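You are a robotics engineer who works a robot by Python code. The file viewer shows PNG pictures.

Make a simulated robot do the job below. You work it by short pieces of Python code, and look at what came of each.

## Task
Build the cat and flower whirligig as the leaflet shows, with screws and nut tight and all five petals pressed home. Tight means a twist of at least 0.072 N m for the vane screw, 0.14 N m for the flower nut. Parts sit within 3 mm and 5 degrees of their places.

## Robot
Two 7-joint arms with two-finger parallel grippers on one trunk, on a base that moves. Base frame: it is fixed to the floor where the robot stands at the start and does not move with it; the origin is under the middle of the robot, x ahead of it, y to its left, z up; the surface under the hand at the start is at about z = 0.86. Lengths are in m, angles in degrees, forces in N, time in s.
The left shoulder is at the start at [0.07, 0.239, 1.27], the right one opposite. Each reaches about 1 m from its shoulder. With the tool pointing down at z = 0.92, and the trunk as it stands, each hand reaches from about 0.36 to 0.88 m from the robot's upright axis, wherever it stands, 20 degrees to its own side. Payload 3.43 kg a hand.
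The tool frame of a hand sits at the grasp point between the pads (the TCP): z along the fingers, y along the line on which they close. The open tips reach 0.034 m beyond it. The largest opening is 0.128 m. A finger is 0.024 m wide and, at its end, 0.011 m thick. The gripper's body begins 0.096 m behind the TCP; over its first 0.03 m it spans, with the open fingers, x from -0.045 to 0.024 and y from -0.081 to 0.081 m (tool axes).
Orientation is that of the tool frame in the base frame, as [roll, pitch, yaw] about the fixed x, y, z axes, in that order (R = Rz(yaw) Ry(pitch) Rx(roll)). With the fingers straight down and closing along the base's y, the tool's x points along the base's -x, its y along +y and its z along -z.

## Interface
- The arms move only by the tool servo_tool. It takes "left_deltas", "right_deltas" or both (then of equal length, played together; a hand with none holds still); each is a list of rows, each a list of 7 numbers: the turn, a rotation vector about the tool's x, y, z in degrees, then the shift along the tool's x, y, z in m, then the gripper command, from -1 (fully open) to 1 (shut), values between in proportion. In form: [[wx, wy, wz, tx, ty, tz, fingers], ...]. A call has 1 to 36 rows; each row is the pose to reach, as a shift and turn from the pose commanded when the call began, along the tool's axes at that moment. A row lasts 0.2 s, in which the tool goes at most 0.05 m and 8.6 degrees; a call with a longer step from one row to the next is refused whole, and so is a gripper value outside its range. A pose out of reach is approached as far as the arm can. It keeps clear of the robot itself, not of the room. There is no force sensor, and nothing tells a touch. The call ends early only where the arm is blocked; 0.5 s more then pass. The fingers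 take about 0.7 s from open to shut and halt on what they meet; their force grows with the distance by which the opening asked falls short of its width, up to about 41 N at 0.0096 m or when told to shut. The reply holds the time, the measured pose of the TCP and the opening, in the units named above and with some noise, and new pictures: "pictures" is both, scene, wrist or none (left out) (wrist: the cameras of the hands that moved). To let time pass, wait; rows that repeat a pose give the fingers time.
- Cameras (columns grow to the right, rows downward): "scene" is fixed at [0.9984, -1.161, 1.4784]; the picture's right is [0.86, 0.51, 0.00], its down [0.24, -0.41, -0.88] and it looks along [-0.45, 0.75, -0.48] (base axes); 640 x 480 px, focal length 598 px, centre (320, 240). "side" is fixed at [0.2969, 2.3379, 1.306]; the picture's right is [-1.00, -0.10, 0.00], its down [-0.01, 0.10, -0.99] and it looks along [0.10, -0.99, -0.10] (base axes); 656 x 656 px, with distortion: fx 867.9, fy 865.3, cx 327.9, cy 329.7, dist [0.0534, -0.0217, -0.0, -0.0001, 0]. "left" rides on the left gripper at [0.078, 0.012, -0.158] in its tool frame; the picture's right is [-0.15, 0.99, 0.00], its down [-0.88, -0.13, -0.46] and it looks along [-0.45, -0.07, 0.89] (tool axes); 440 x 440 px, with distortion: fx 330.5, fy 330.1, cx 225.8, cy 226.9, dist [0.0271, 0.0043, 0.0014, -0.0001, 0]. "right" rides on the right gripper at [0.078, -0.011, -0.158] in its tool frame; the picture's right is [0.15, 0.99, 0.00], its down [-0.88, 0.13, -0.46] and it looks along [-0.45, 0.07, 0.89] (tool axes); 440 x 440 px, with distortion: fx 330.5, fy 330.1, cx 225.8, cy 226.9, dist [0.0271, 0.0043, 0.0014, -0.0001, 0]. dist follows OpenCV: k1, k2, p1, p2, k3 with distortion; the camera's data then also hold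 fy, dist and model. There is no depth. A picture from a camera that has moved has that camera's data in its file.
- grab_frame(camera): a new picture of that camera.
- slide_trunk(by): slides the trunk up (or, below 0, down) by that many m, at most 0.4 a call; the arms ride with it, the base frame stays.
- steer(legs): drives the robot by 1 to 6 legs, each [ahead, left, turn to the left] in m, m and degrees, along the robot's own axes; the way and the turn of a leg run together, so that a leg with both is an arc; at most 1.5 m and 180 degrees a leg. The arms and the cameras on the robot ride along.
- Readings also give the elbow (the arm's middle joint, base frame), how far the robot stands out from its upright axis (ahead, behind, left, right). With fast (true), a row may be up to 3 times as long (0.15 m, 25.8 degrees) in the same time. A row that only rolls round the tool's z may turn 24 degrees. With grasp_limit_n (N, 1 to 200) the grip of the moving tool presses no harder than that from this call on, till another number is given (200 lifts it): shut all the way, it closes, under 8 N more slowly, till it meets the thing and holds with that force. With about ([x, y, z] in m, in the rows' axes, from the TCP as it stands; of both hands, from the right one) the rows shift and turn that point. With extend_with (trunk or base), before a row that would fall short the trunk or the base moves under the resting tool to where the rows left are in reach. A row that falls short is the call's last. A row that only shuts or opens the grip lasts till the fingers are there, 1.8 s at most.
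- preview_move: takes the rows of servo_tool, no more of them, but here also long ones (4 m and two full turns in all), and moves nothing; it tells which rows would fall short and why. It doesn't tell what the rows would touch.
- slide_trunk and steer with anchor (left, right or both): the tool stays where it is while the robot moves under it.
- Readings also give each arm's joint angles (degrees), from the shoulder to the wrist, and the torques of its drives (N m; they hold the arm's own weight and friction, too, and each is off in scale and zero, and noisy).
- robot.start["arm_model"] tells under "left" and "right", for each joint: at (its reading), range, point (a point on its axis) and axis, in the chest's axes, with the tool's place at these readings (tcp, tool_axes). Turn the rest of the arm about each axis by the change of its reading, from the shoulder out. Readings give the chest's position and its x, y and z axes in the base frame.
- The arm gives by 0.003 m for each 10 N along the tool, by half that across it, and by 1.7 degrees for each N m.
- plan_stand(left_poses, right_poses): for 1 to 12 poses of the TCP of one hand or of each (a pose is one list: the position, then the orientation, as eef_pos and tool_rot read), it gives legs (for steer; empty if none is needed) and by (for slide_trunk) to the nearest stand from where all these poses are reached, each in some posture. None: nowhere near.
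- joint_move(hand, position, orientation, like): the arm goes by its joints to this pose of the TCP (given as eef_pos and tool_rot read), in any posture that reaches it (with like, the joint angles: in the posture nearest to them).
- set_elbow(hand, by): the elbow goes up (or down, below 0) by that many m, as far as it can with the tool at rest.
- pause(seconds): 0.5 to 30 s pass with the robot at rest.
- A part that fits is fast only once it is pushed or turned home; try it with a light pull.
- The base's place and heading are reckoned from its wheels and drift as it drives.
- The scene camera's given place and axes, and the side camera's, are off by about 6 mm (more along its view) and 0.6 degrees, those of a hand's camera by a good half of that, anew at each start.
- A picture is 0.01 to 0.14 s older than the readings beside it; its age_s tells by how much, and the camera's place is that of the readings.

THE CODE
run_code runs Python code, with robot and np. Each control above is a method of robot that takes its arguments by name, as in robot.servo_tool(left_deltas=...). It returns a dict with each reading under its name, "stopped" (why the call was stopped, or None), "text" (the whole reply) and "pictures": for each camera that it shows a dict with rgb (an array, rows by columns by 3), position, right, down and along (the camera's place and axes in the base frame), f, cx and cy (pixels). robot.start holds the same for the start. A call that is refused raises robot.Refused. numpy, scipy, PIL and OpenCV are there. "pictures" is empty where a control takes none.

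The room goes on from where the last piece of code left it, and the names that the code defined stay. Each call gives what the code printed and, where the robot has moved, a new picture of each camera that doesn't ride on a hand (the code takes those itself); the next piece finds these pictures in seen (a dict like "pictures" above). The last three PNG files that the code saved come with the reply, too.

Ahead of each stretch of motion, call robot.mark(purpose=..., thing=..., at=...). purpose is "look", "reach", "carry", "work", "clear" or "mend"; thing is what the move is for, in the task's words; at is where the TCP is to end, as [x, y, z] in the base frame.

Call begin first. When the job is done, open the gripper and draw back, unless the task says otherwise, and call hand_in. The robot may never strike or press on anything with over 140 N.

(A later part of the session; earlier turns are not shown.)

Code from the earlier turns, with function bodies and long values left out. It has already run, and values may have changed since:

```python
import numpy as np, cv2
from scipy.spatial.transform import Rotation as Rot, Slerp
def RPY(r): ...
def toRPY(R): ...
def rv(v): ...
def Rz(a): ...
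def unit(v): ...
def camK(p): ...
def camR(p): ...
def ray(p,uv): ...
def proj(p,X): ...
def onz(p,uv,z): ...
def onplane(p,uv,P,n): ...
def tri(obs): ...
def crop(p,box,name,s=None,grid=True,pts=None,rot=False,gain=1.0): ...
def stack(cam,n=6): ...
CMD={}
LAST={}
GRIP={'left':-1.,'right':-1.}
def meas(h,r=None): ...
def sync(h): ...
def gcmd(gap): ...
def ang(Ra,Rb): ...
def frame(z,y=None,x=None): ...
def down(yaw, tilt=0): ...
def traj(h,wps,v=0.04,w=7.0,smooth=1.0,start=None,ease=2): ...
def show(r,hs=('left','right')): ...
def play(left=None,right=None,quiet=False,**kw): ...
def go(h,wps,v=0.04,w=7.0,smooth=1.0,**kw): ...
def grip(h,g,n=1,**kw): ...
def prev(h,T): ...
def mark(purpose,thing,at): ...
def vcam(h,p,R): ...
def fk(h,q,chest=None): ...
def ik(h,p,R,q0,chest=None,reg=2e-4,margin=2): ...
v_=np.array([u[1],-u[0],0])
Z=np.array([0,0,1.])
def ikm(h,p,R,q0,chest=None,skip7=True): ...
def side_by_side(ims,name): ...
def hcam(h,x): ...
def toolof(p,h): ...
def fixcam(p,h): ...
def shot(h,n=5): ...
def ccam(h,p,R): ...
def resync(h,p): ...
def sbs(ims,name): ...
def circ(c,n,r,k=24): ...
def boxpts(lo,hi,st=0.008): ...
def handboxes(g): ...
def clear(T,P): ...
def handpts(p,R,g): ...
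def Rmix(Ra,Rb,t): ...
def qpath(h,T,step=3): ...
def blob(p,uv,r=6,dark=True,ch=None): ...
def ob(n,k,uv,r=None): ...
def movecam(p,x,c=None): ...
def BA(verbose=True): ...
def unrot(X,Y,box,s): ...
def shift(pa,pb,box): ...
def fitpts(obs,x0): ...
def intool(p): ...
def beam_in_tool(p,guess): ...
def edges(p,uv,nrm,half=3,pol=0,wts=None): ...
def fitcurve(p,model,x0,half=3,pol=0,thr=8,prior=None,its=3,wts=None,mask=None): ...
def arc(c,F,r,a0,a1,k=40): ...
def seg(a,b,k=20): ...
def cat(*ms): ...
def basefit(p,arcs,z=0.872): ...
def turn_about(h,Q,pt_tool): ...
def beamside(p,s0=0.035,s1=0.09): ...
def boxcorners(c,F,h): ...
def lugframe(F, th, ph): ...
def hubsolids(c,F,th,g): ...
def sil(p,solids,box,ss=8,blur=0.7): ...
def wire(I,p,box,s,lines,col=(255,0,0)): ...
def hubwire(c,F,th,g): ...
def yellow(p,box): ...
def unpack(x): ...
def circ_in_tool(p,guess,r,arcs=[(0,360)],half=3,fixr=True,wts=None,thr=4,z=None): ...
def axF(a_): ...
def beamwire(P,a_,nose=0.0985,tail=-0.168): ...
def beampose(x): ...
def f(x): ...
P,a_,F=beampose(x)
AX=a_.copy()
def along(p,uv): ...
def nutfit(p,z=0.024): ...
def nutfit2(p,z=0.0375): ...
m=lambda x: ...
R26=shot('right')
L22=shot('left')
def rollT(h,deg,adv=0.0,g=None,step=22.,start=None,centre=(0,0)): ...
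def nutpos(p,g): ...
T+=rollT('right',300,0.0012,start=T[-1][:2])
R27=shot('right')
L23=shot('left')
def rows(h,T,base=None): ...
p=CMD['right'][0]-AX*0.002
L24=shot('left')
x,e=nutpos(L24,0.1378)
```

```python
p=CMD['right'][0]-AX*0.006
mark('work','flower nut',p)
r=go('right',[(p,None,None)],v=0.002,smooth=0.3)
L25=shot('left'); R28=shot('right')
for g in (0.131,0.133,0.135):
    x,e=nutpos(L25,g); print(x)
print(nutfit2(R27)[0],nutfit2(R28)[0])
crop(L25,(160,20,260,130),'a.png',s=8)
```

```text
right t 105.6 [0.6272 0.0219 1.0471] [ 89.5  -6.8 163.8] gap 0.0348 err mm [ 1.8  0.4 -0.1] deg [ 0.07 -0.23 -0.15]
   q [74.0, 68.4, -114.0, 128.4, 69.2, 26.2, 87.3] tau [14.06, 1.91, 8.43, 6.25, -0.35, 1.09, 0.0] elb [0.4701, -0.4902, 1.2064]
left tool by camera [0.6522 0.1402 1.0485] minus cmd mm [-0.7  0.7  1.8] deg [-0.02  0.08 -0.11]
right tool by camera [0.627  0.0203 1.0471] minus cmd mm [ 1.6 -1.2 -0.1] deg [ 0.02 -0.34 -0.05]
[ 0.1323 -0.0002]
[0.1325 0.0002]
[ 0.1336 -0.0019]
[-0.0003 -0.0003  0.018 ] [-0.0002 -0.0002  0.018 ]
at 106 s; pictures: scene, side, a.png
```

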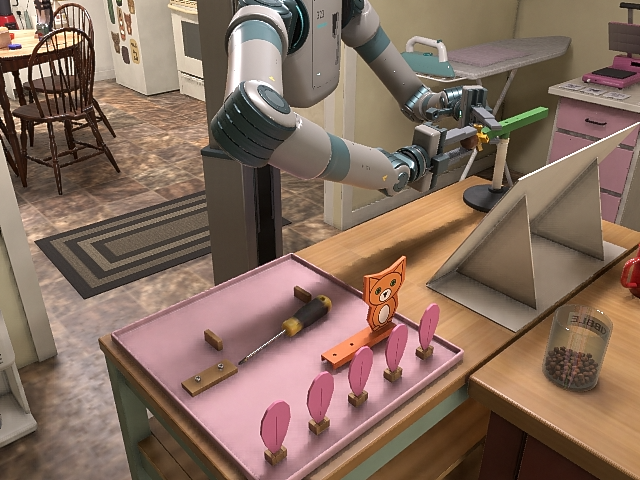

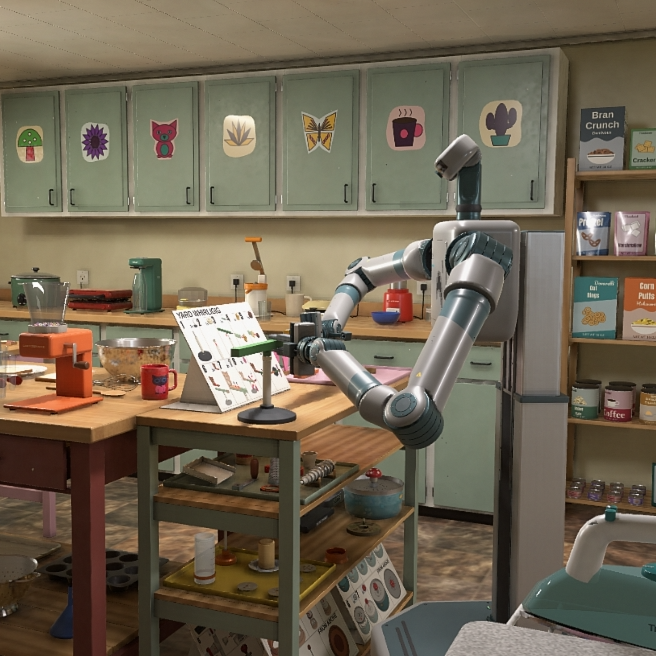

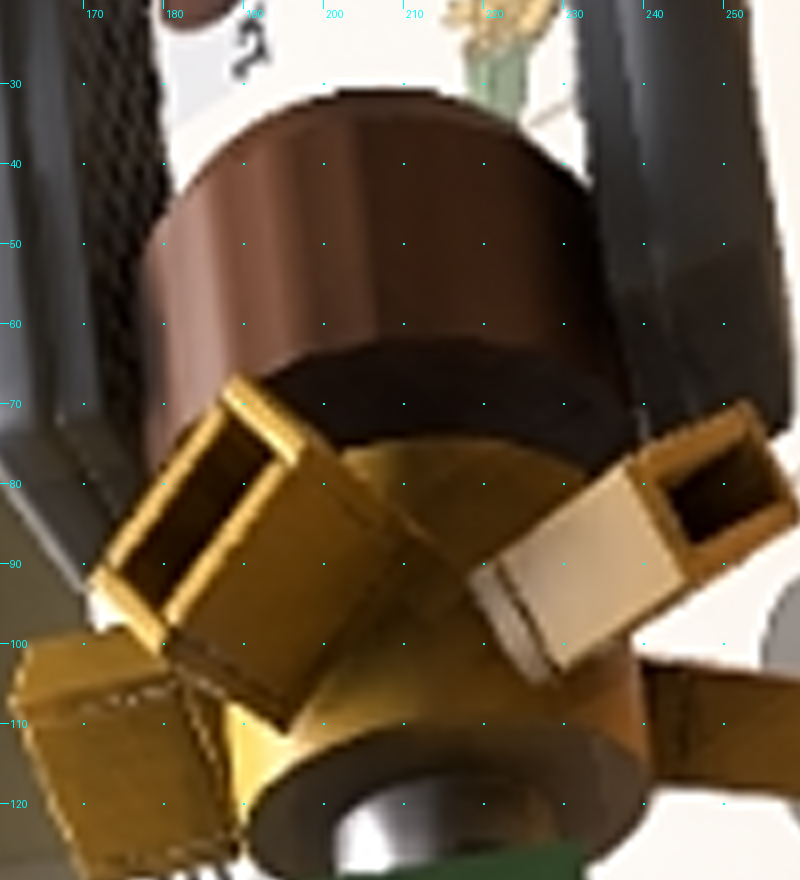

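```python
def nuttop(p,row):
    uv=np.array([[c,row] for c in range(204,213)],float); e,st=edges(p,uv,np.tile([0,1.],(9,1)),5,pol=-1); return e[:,1].mean()
print('before',nuttop(L25,30.6))
mark('work','flower nut',CMD['right'][0])
r=play(right=rollT('right',60,0.0002))
L26=shot('left'); print('after 60',nuttop(L26,31))
grip('right',gcmd(0.046),quiet=True)
r=play(right=rollT('right',-340,-0.001,step=23.5))
L27=shot('left'); print('released',nuttop(L27,31)); R29=shot('right'); print(nutfit2(R29)[0])
sbs([crop(R29,(160,140,290,260),None,s=7),crop(L27,(160,20,260,130),None,s=8)],'a.png')
```

```text
before 30.499999999999986
right t 107.5 [0.6271 0.0222 1.0471] [ 88.8 -66.8 164.8] gap 0.0348 err mm [ 1.6  0.5 -0.1] deg [ 0.05 -0.22 -0.19]
   q [81.2, 66.8, -123.3, 128.4, 73.1, 30.0, 143.9] tau [14.69, 0.7, 7.16, 5.2, -0.5, 1.0, 0.17] elb [0.4839, -0.4833, 1.225]
left tool by camera [0.6521 0.1403 1.0485] minus cmd mm [-0.8  0.8  1.8] deg [ 0.08  0.07 -0.19]
after 60 29.76666666666666
right t 112.3 [0.6277 0.0208 1.0475] [ 79.8 -86.7 174.1] gap 0.0459 err mm [2.5 0.1 0.3] deg [ 0.14 -0.3   0.03]
   q [25.8, 66.4, -55.0, 128.2, 8.4, 10.6, -135.6] tau [11.09, 13.75, 8.27, 5.28, -0.16, 0.74, -0.01] elb [0.3968, -0.4954, 1.1014]
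left tool by camera [0.6525 0.1407 1.0485] minus cmd mm [-0.4  1.2  1.8] deg [0.   0.15 0.03]
released 31.53333333333331
right tool by camera [0.6256 0.0199 1.0471] minus cmd mm [ 0.4 -0.8 -0.1] deg [ 0.18 -0.28  0.  ]
[-0.0006  0.0006  0.018 ]
at 113 s; pictures: scene, side, a.png
```

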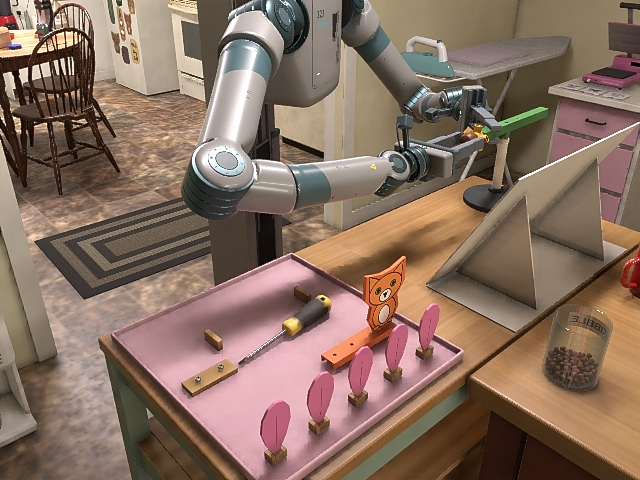

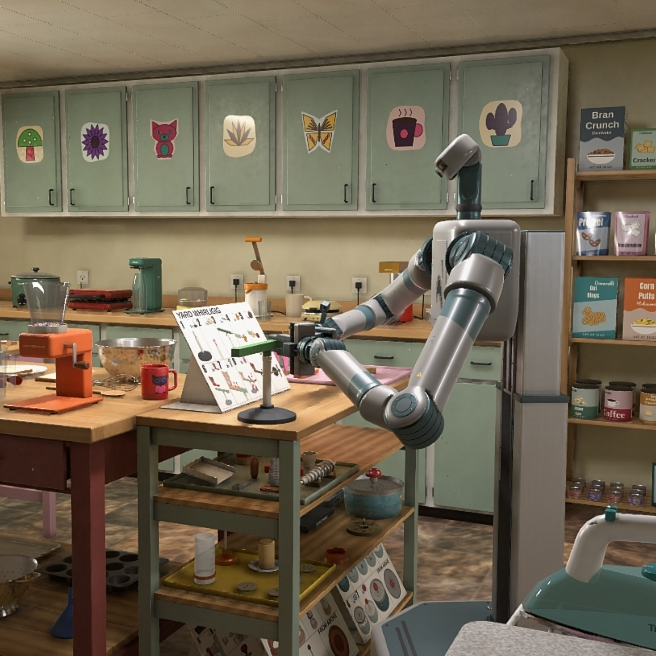

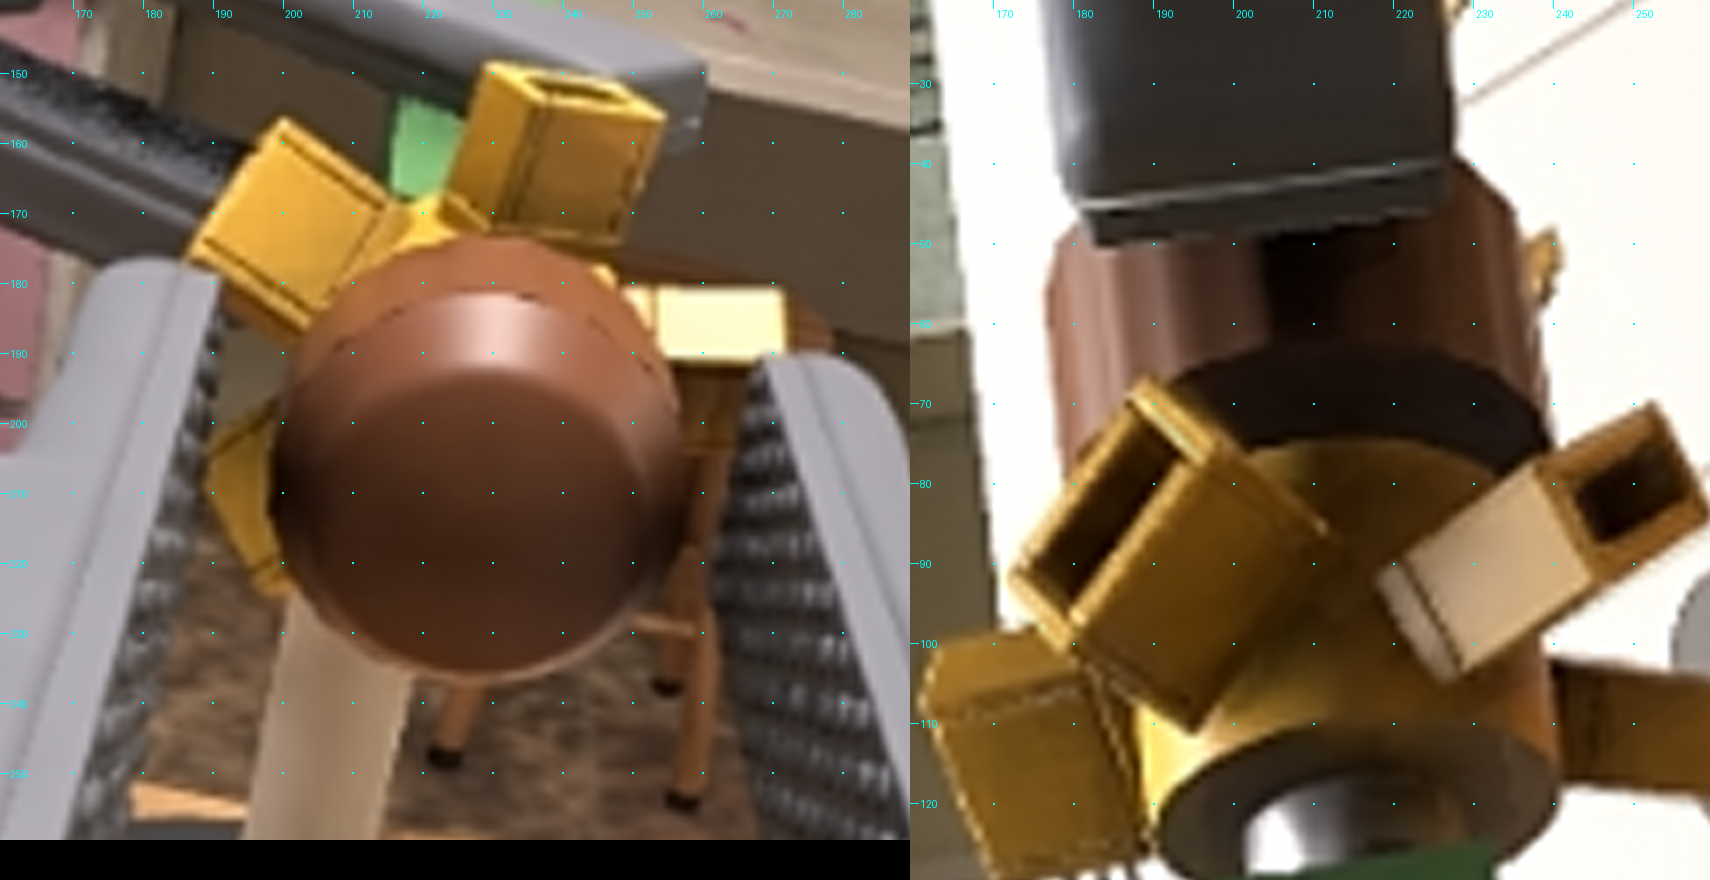

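```python
def nutedge(p,row):
    uv=np.array([[c,row] for c in range(207,220)],float); e,st=edges(p,uv,np.tile([0,1.],(13,1)),5,pol=-1,wts=[1,0,0]); return np.median(e[:,1])
print(nutedge(L25,62),nutedge(L27,62))
p,R=CMD['right']; p=p+R@np.array([0,0.0005,0])
mark('work','flower nut',p)
play(right=[(p,R,gcmd(0.04))],quiet=True)
r=grip('right',1,grasp_limit_n=9)
r=play(right=rollT('right',340,0.002))
L28=shot('left'); print(nutedge(L28,64)); R30=shot('right'); print(nutfit2(R30)[0])
sbs([crop(R30,(160,140,290,260),None,s=7),crop(L28,(160,20,260,130),None,s=8)],'a.png')
```

```text
61.69999999999998 64.19999999999997
right t 114.8 [0.6269 0.0216 1.0462] [ 79.1 -86.9 174.8] gap 0.0357 err mm [ 1.2  1.  -1. ] deg [ 0.2  -0.11  0.03]
   q [25.7, 66.3, -55.0, 128.2, 8.4, 10.5, -135.4] tau [11.16, 14.12, 8.4, 6.01, -0.08, 0.91, 0.07] elb [0.3963, -0.4979, 1.0999]
right t 119.2 [0.6273 0.0221 1.047 ] [ 88.9 -67.3 164.6] gap 0.0357 err mm [ 1.1 -0.4 -0.2] deg [ 0.14  0.27 -0.3 ]
   q [81.2, 66.5, -123.2, 128.4, 73.5, 29.9, 144.1] tau [15.76, 0.85, 7.88, 5.56, -0.37, 1.12, 0.13] elb [0.4841, -0.4819, 1.223]
left tool by camera [0.6526 0.1407 1.0486] minus cmd mm [-0.4  1.2  1.8] deg [-0.01  0.19  0.06]
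66.29999999999997
right tool by camera [0.6273 0.0228 1.0478] minus cmd mm [1.1 0.3 0.5] deg [ 0.22  0.12 -0.06]
[0.     0.     0.0179]
at 119 s; pictures: scene, side, a.png
```

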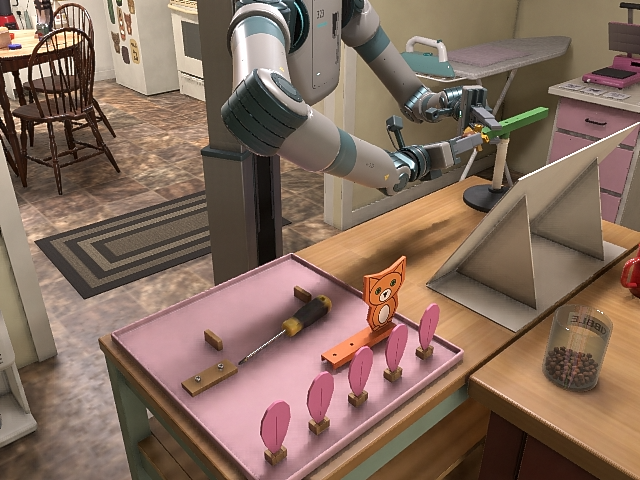

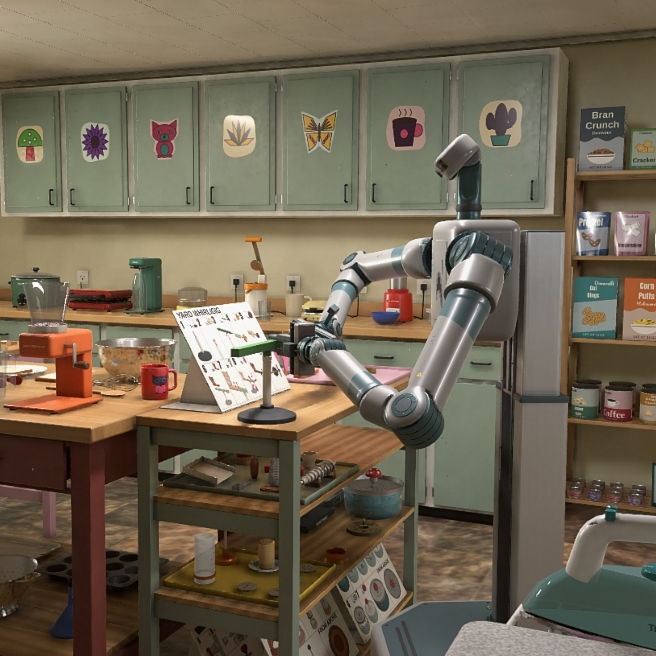

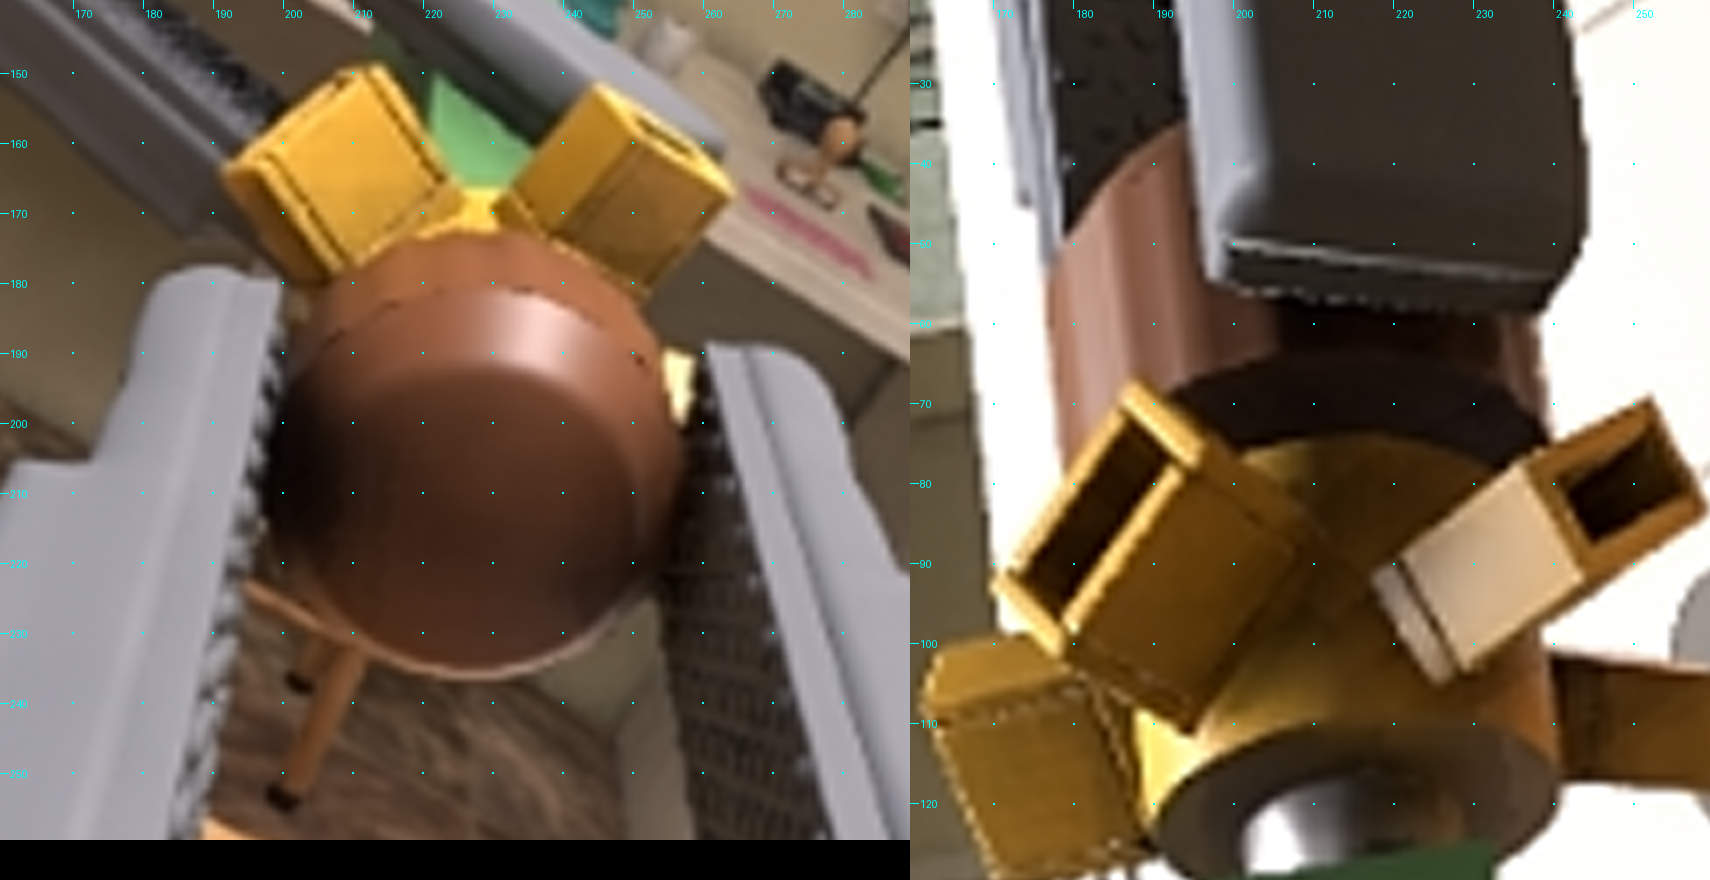

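```python
def nutedge(p,row):
    uv=np.array([[c,row+(204-c)*0.35] for c in range(197,204)],float); e,st=edges(p,uv,np.tile([0,1.],(7,1)),4,pol=-1,wts=[1,0,0]); return round(e[:,1].mean(),2)
print([nutedge(q,62.5) for q in (L25,L26,L27,L28)])
def tau7(h,n=3):
    out=[LAST['r'][h+'_joint torques'][6]]
    return out
def nutstroke(deg=360,adv=0.001):
    T=[(CMD['right'][0],CMD['right'][1],gcmd(0.046))]
    play(right=T,quiet=True)
    play(right=rollT('right',-deg,-0.0005,step=23.5),quiet=True)
    grip('right',1,quiet=True)
    t0=LAST['r']['right_joint torques'][6]
    r=play(right=rollT('right',deg,adv+0.0005)); print('tau7 at grip',t0,'at end',r['right_joint torques'][6])
    return r
mark('work','flower nut',CMD['right'][0]-AX*0.002)
row=nutedge(L28,64)
for k in range(2):
    r=nutstroke(); Lk=shot('left'); new=nutedge(Lk,row+1.2); print('edge',new,new-row); 
    if new-row<0.8 or r['right_joint torques'][6]>0.27: row=new; break
    row=new
R31=shot('right')
sbs([crop(R31,(160,140,290,260),None,s=7),crop(Lk,(160,20,260,130),None,s=8)],'a.png')
```

```text
[np.float64(63.57), np.float64(63.86), np.float64(63.89), np.float64(65.4)]
right t 130.0 [0.6277 0.023  1.0476] [ 88.4 -67.  165. ] gap 0.0355 err mm [ 1.2 -0.5  0.3] deg [ 0.25 -0.07 -0.36]
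   q [81.8, 66.3, -123.8, 128.6, 74.4, 30.3, 143.1] tau [13.9, 1.18, 7.32, 5.47, -0.43, 0.84, 0.1] elb [0.4874, -0.4856, 1.2256]
tau7 at grip -0.04 at end 0.1
left tool by camera [0.6533 0.1391 1.0488] minus cmd mm [ 0.3 -0.4  2. ] deg [ 0.17  0.03 -0.07]
edge 67.31 1.9099999999999966
right t 140.3 [0.6288 0.0243 1.0472] [ 88.2 -67.2 165.4] gap 0.0354 err mm [ 2.  -0.1 -0.1] deg [ 0.38  0.11 -0.15]
   q [80.5, 66.3, -122.4, 128.1, 73.5, 30.0, 144.0] tau [15.42, 1.08, 7.06, 4.47, -0.3, 0.78, 0.13] elb [0.4858, -0.4839, 1.2197]
tau7 at grip 0.1 at end 0.13
left tool by camera [0.6524 0.1388 1.0481] minus cmd mm [-0.6 -0.6  1.4] deg [0.21 0.18 0.06]
edge 68.94 1.6299999999999955
right tool by camera [0.627  0.0241 1.0469] minus cmd mm [ 0.2 -0.4 -0.3] deg [ 0.39  0.11 -0.15]
at 140 s; pictures: scene, side, a.png
```

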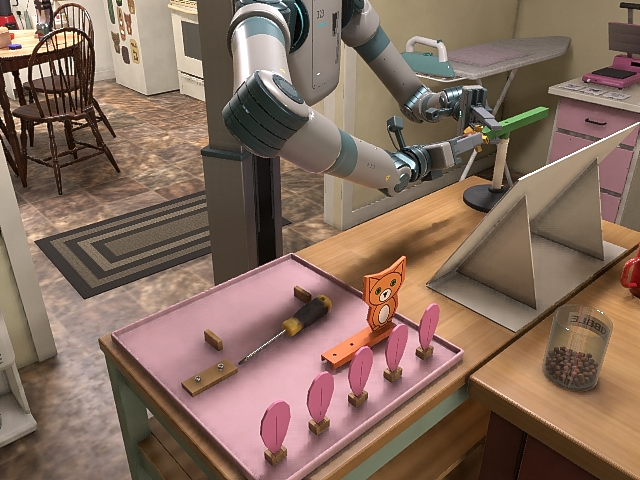

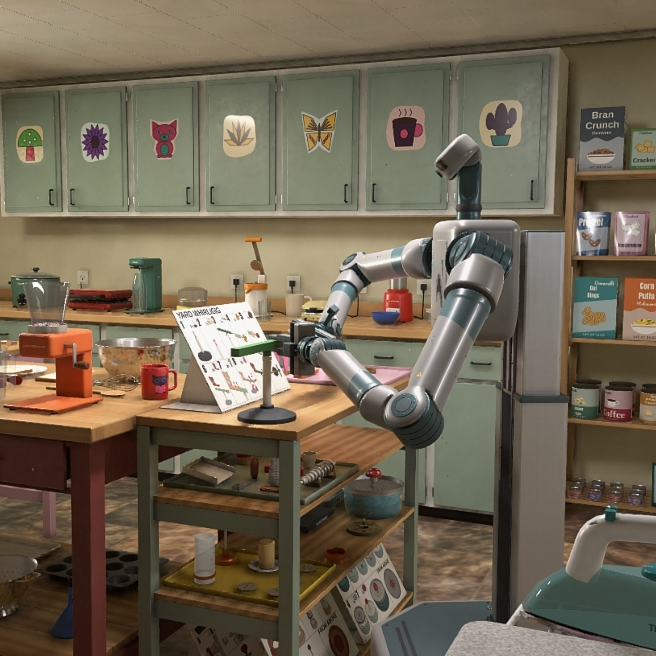

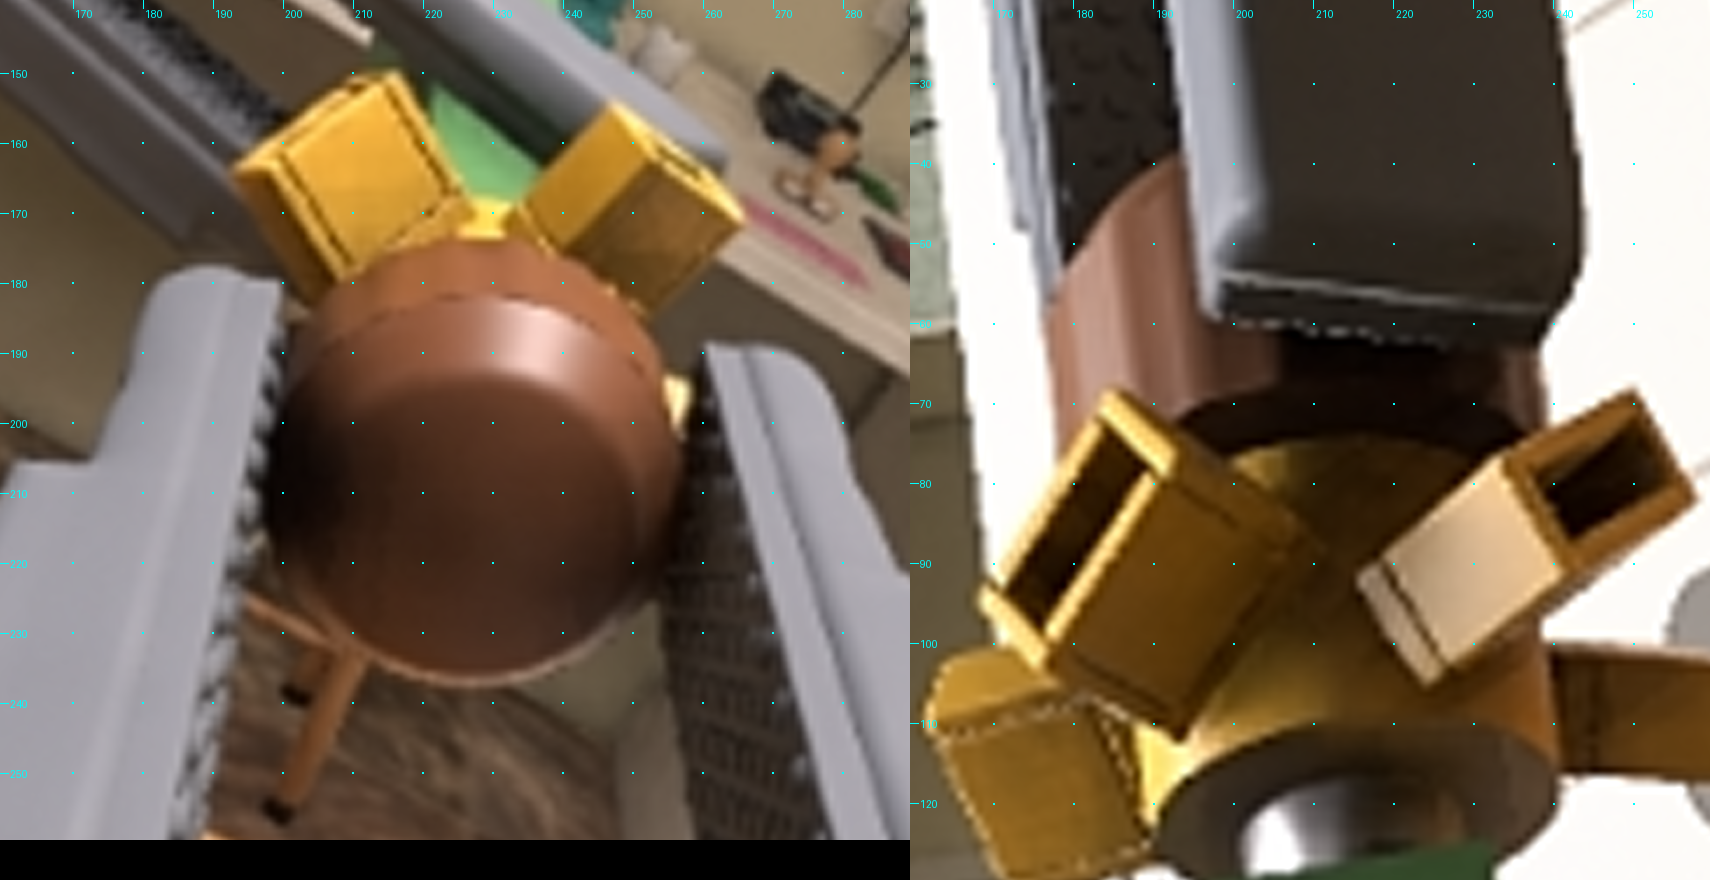

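```python
mark('work','flower nut',CMD['right'][0]-AX*0.001)
r=nutstroke(adv=0.0008); Lk=shot('left'); new=nutedge(Lk,row+1.2); print('edge',new,new-row); row=new
R31=shot('right')
sbs([crop(R31,(160,140,290,260),None,s=7),crop(Lk,(160,20,260,130),None,s=8)],'a.png')
```

```text
right t 150.4 [0.6293 0.0258 1.0487] [ 89.1 -66.8 164.5] gap 0.0356 err mm [2.3 0.6 1.4] deg [-0.06 -0.19 -0.22]
   q [81.4, 66.4, -122.7, 128.6, 74.2, 29.3, 143.4] tau [15.29, 2.38, 8.15, 4.74, -0.2, 1.07, 0.14] elb [0.4885, -0.4845, 1.2226]
tau7 at grip 0.06 at end 0.14
left tool by camera [0.6524 0.1388 1.0484] minus cmd mm [-0.6 -0.7  1.7] deg [0.04 0.31 0.07]
edge 70.65 1.710000000000008
right tool by camera [0.6281 0.0253 1.0477] minus cmd mm [1.1 0.1 0.4] deg [-0.12 -0.2  -0.1 ]
at 150 s; pictures: scene, side, a.png
```

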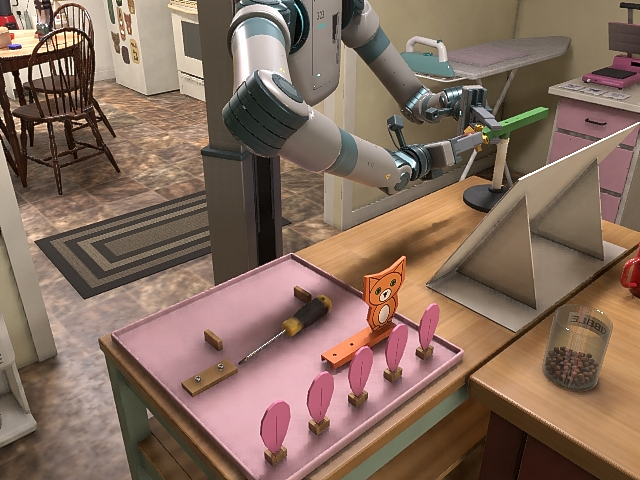

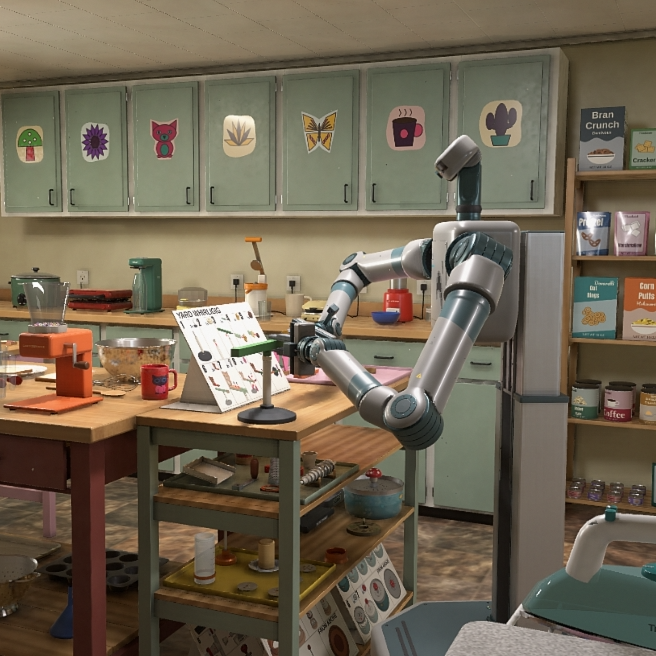

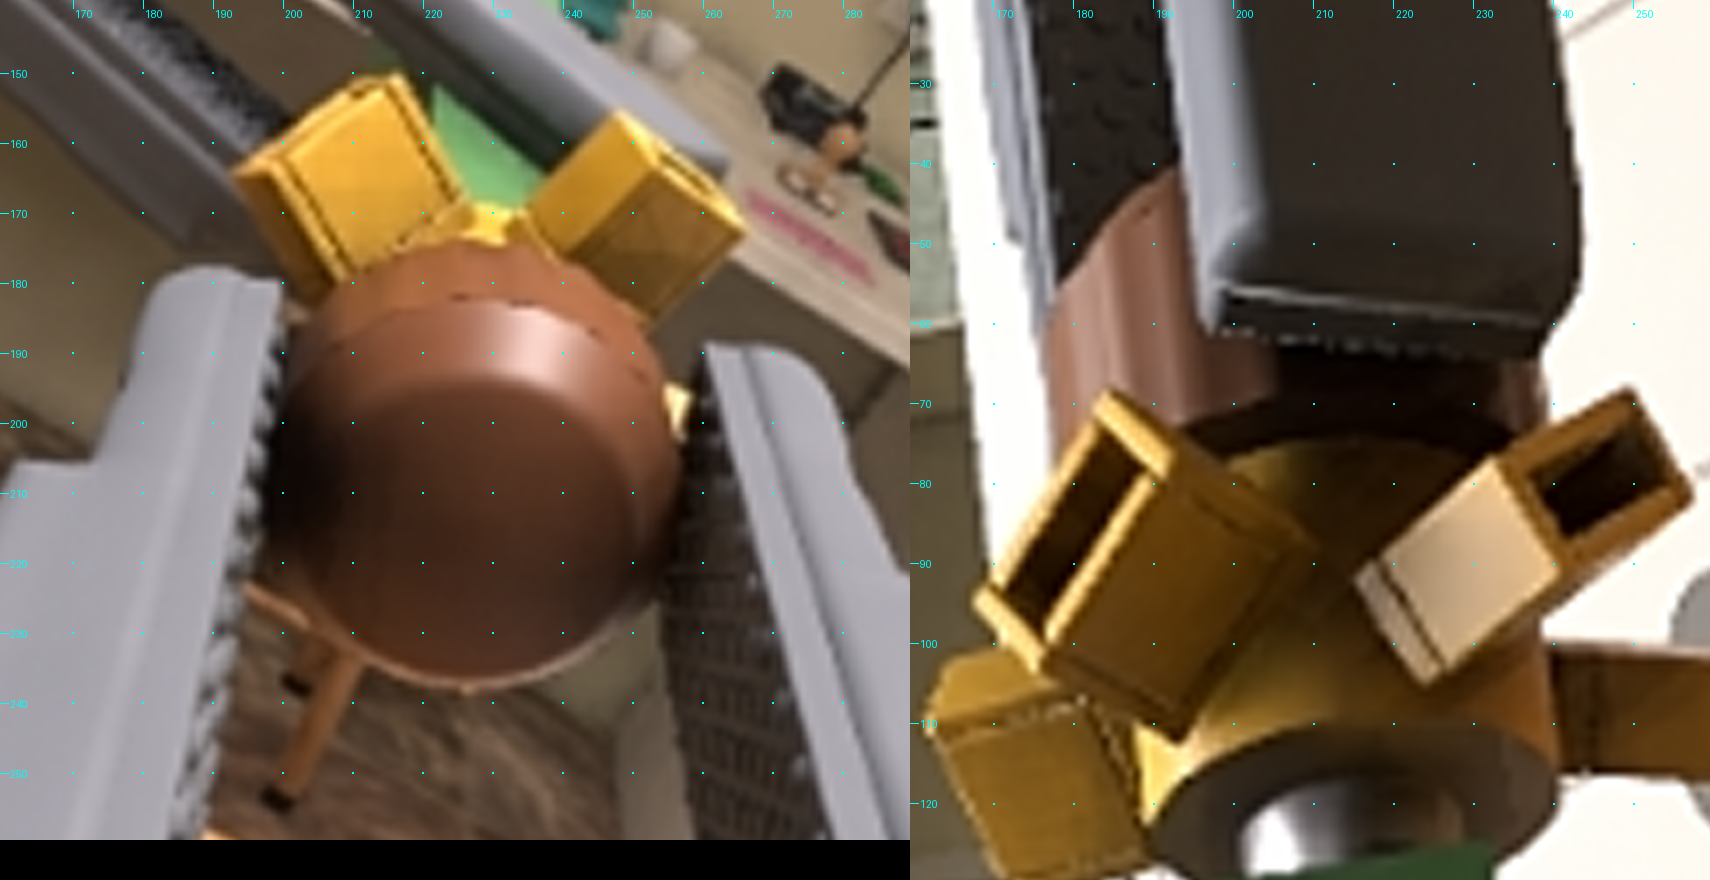

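```python
mark('work','flower nut',CMD['right'][0]-AX*0.001)
play(right=[(CMD['right'][0],CMD['right'][1],gcmd(0.046))],quiet=True)
play(right=rollT('right',-360,-0.0005,step=23.5),quiet=True)
r=grip('right',1,quiet=True); print(r['right_joint torques'][6])
Ls=[shot('left')]
for k in range(3):
    r=play(right=rollT('right',120,0.0004)); Lk=shot('left'); Ls.append(Lk); print('tau7',r['right_joint torques'][6],'edge',nutedge(Lk,row+.5),'left tau',r['left_joint torques'])
    if r['right_joint torques'][6]>0.3: break
sbs([crop(q,(165,30,255,110),None,s=5) for q in Ls],'a.png')
```

```text
0.13
left tool by camera [0.6523 0.1388 1.0484] minus cmd mm [-0.7 -0.6  1.7] deg [-0.03  0.19 -0.03]
right t 158.7 [0.6295 0.0259 1.0481] [-89.5   6.9 -16.3] gap 0.0349 err mm [2.5 0.8 0.8] deg [ 0.1  -0.13 -0.25]
   q [44.4, 68.8, -77.7, 128.5, 49.6, 14.1, -74.9] tau [12.76, 11.97, 8.68, 5.4, -0.11, 1.18, 0.25] elb [0.4301, -0.5001, 1.1406]
left tool by camera [0.6525 0.1387 1.0484] minus cmd mm [-0.5 -0.8  1.7] deg [ 0.03  0.3  -0.03]
tau7 0.25 edge 70.85 left tau [19.04, 2.84, 8.25, 6.75, 0.03, -1.11, 0.41]
right t 160.9 [0.6282 0.0254 1.0471] [ 89.3  53.2 163.3] gap 0.0349 err mm [ 1.1 -0.1 -0.2] deg [-0.   -0.21 -0.03]
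   q [66.1, 68.5, -104.4, 128.1, 66.2, 22.7, 29.7] tau [14.93, 6.21, 8.04, 5.87, -0.18, 1.22, 0.13] elb [0.4643, -0.4888, 1.188]
left tool by camera [0.652  0.1398 1.0482] minus cmd mm [-1.   0.3  1.5] deg [-0.07  0.31 -0.17]
tau7 0.13 edge 71.05 left tau [19.35, 3.25, 8.01, 6.14, 0.07, -0.95, 0.37]
right t 163.0 [0.6288 0.0271 1.0479] [ 88.8 -66.6 164.7] gap 0.0356 err mm [1.6 1.2 0.6] deg [-0.   -0.41 -0.29]
   q [80.6, 66.1, -122.5, 128.2, 74.1, 29.8, 143.0] tau [15.77, 2.68, 7.94, 5.04, -0.12, 1.26, 0.16] elb [0.4881, -0.4814, 1.2202]
left tool by camera [0.652  0.1397 1.0483] minus cmd mm [-1.   0.3  1.5] deg [ 0.01  0.33 -0.06]
tau7 0.16 edge 70.66 left tau [19.88, 3.98, 7.52, 6.04, 0.23, -1.04, 0.32]
at 163 s; pictures: scene, side, a.png
```

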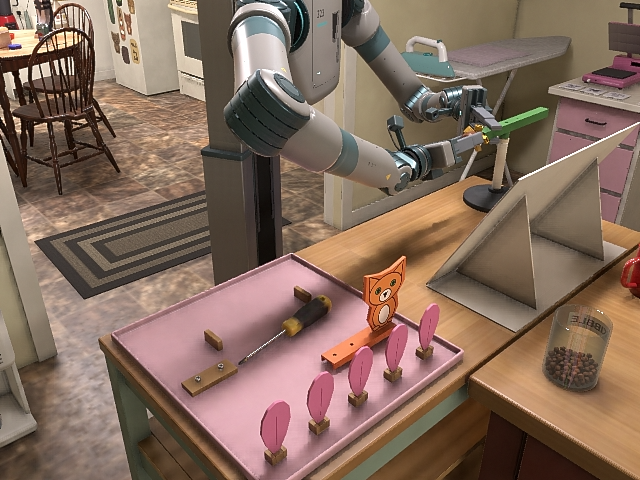

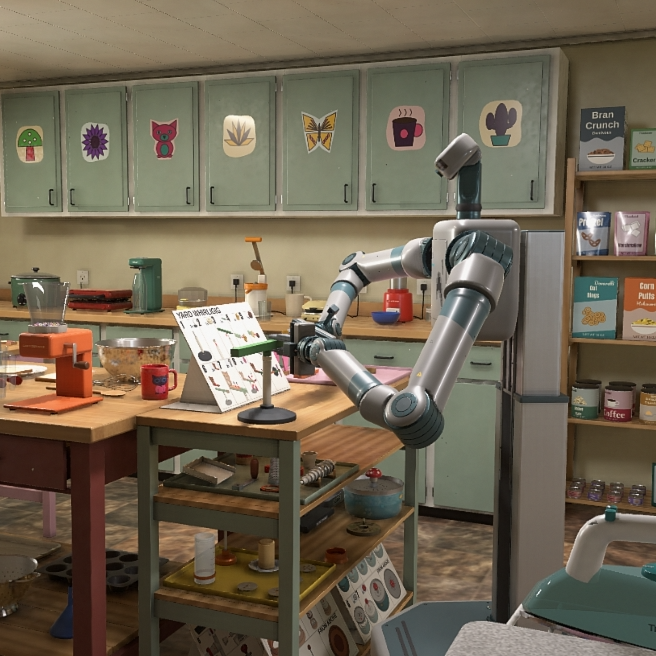

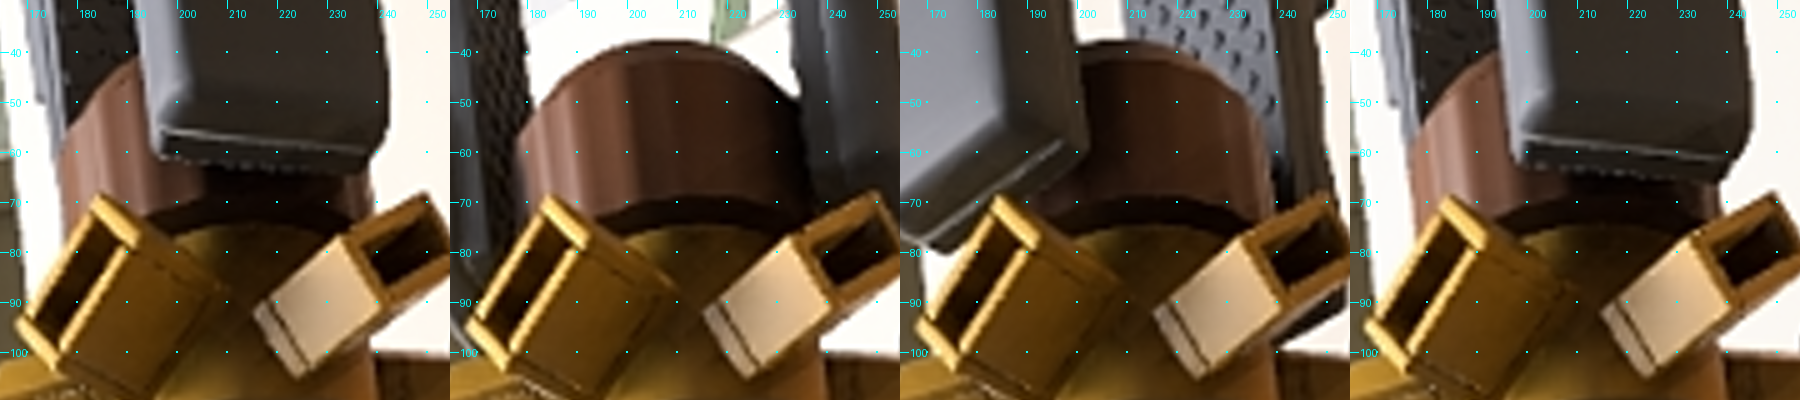

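```python
mark('work','flower nut',CMD['right'][0])
La=shot('left');Ra=shot('right')
p,R=CMD['right']
r=play(right=[(p,R,1),(p,R@Rz(3),1),(p,R@Rz(7),1),(p,R@Rz(10),1)],grasp_limit_n=17)
Lb=shot('left');Rb_=shot('right')
print(r['left_joint torques'])
sbs([crop(q,(165,30,255,110),None,s=8) for q in (La,Lb)],'a.png')
sbs([crop(q,(185,160,270,245),None,s=8) for q in (Ra,Rb_)],'b.png')
```

```text
left tool by camera [0.652  0.1397 1.0483] minus cmd mm [-1.   0.3  1.5] deg [ 0.01  0.33 -0.06]
right tool by camera [0.6273 0.0257 1.0473] minus cmd mm [ 0.1 -0.2  0. ] deg [-0.03 -0.45 -0.2 ]
right t 164.2 [0.6279 0.0266 1.0473] [ 87.  -76.6 166.4] gap 0.035 err mm [0.7 0.7 0. ] deg [ 0.21 -0.46 -0.41]
   q [80.9, 65.8, -123.2, 128.1, 74.5, 30.4, 152.4] tau [14.88, 1.54, 7.15, 4.95, -0.45, 0.78, 0.16] elb [0.4902, -0.4805, 1.2229]
left tool by camera [0.6518 0.14   1.0492] minus cmd mm [-1.1  0.5  2.5] deg [ 0.25  0.27 -0.07]
right tool by camera [0.6285 0.0256 1.0464] minus cmd mm [ 1.3 -0.3 -0.9] deg [ 0.21 -0.55 -0.27]
[19.18, 3.74, 8.18, 6.48, 0.18, -1.2, 0.39]
at 164 s; pictures: scene, side, a.png, b.png
```

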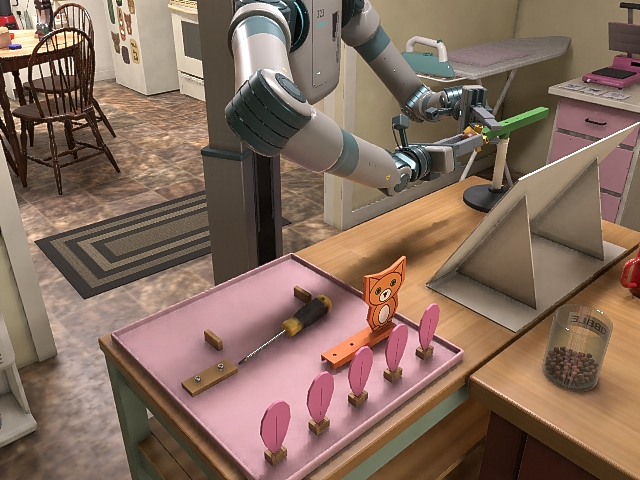

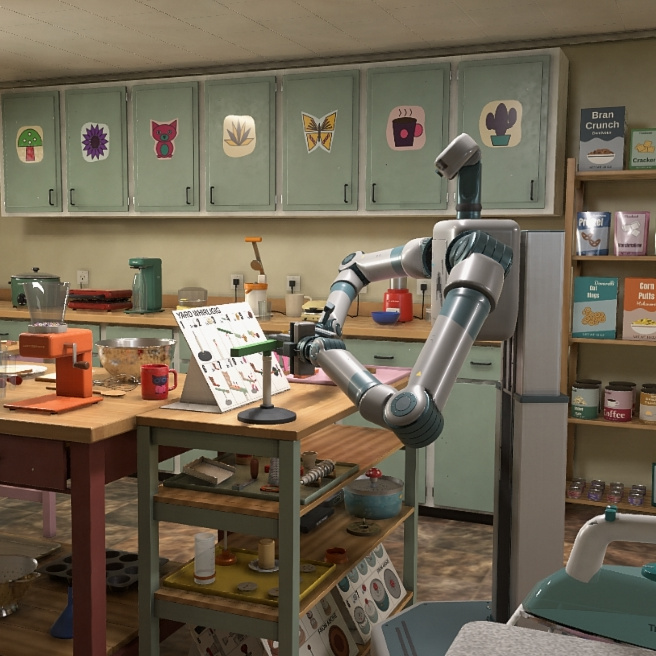

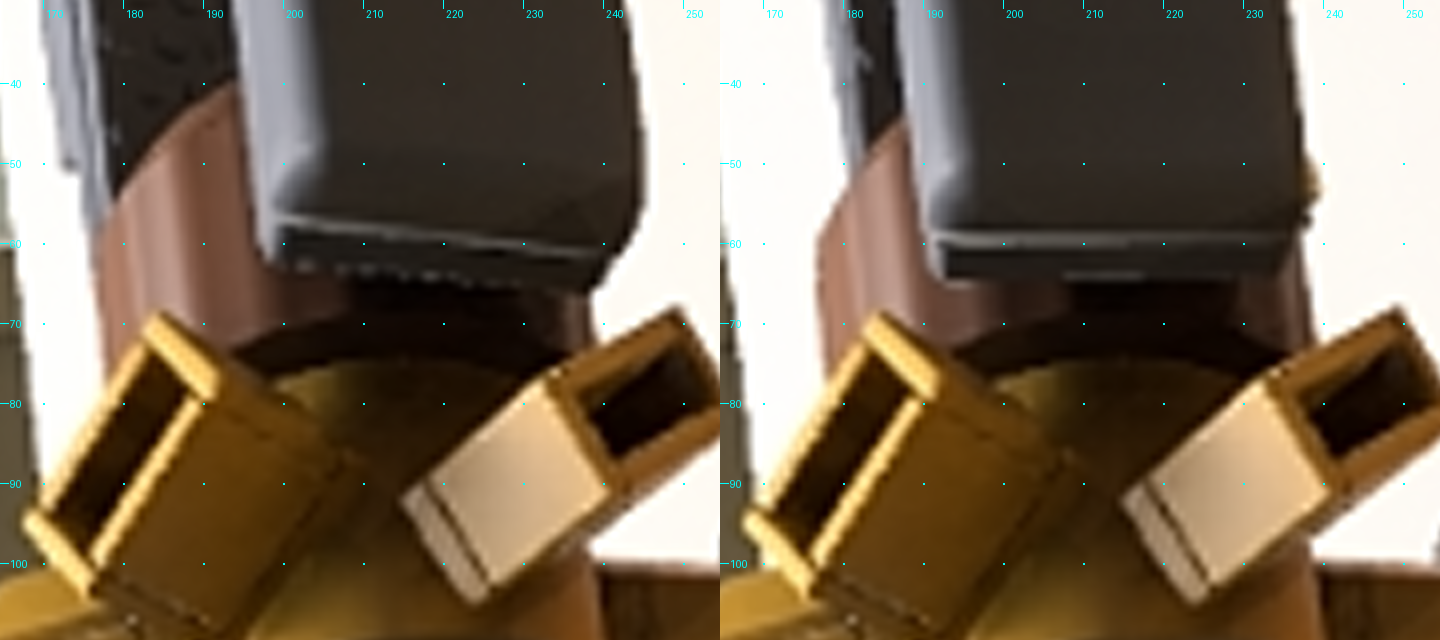

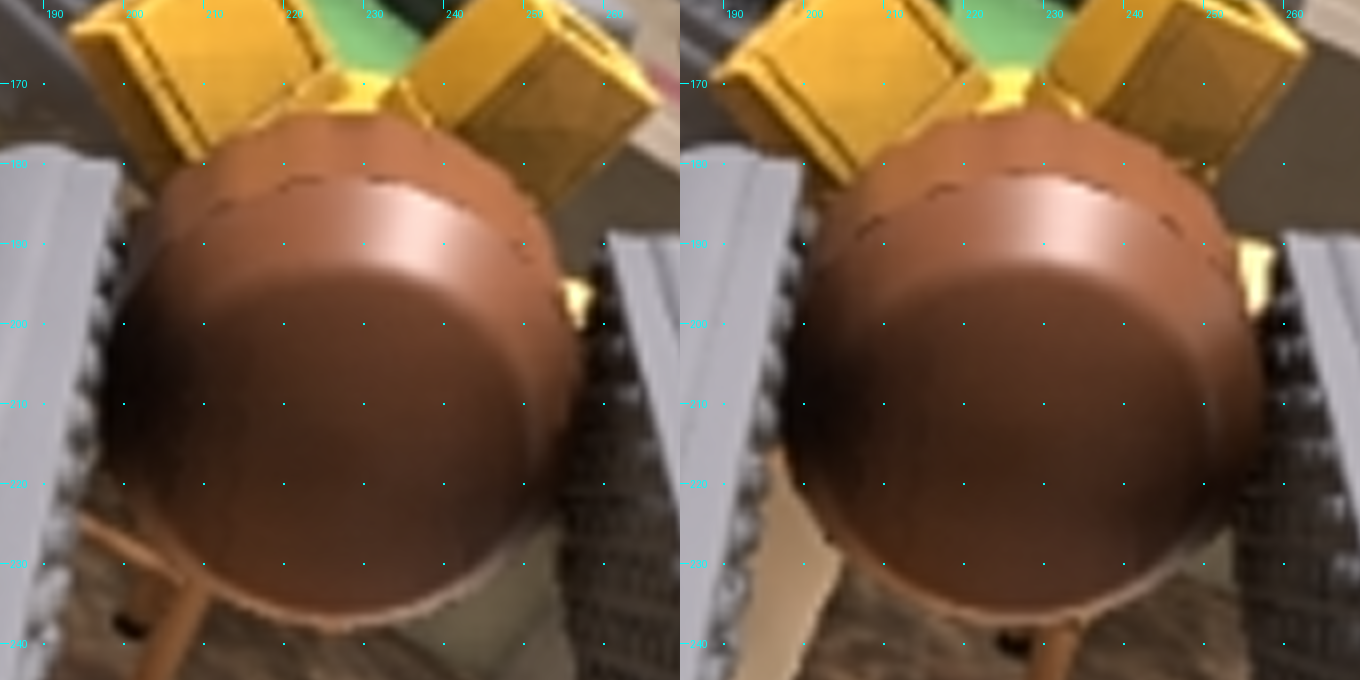

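```python
for q in (Ls[0],La,Lb): print(np.round(q['rgb'][62:67,177:192,0].mean(0)/q['rgb'][62:67,177:192,0].mean()*100).astype(int))
p,R=CMD['right']
r=play(right=[(p,R,1),(p,R,1),(p,R@Rz(1.2),1)],grasp_limit_n=35)
Lc=shot('left');Rc=shot('right')
print(r['left_joint torques'])
print(np.round(Lc['rgb'][62:67,177:192,0].mean(0)/Lc['rgb'][62:67,177:192,0].mean()*100).astype(int))
```

```text
[100 104 104 110 117 116 113 109 116 100  85  78  80  82  85]
[ 98 107 108 105 113 115 106 108 113 115 109  90  78  69  66]
[102 106 108 106 112 115 106 108 112 114 108  89  73  66  75]
right t 165.5 [0.6281 0.0265 1.0477] [ 86.6 -77.7 167.2] gap 0.0348 err mm [0.9 0.6 0.4] deg [ 0.21 -0.56 -0.02]
   q [81.2, 65.8, -123.5, 128.0, 73.9, 30.5, 154.2] tau [14.44, 2.4, 7.67, 4.98, -0.08, 1.01, 0.38] elb [0.4928, -0.4821, 1.2241]
left tool by camera [0.6518 0.1399 1.0494] minus cmd mm [-1.1  0.4  2.7] deg [0.13 0.37 0.01]
right tool by camera [0.6281 0.026  1.0476] minus cmd mm [0.9 0.1 0.4] deg [ 0.16 -0.69 -0.02]
[20.1, 3.82, 8.13, 6.16, 0.16, -1.19, 0.31]
[104 104 107 105 111 115 105 107 112 114 107  88  72  79  70]
at 165 s; pictures: scene, side
```

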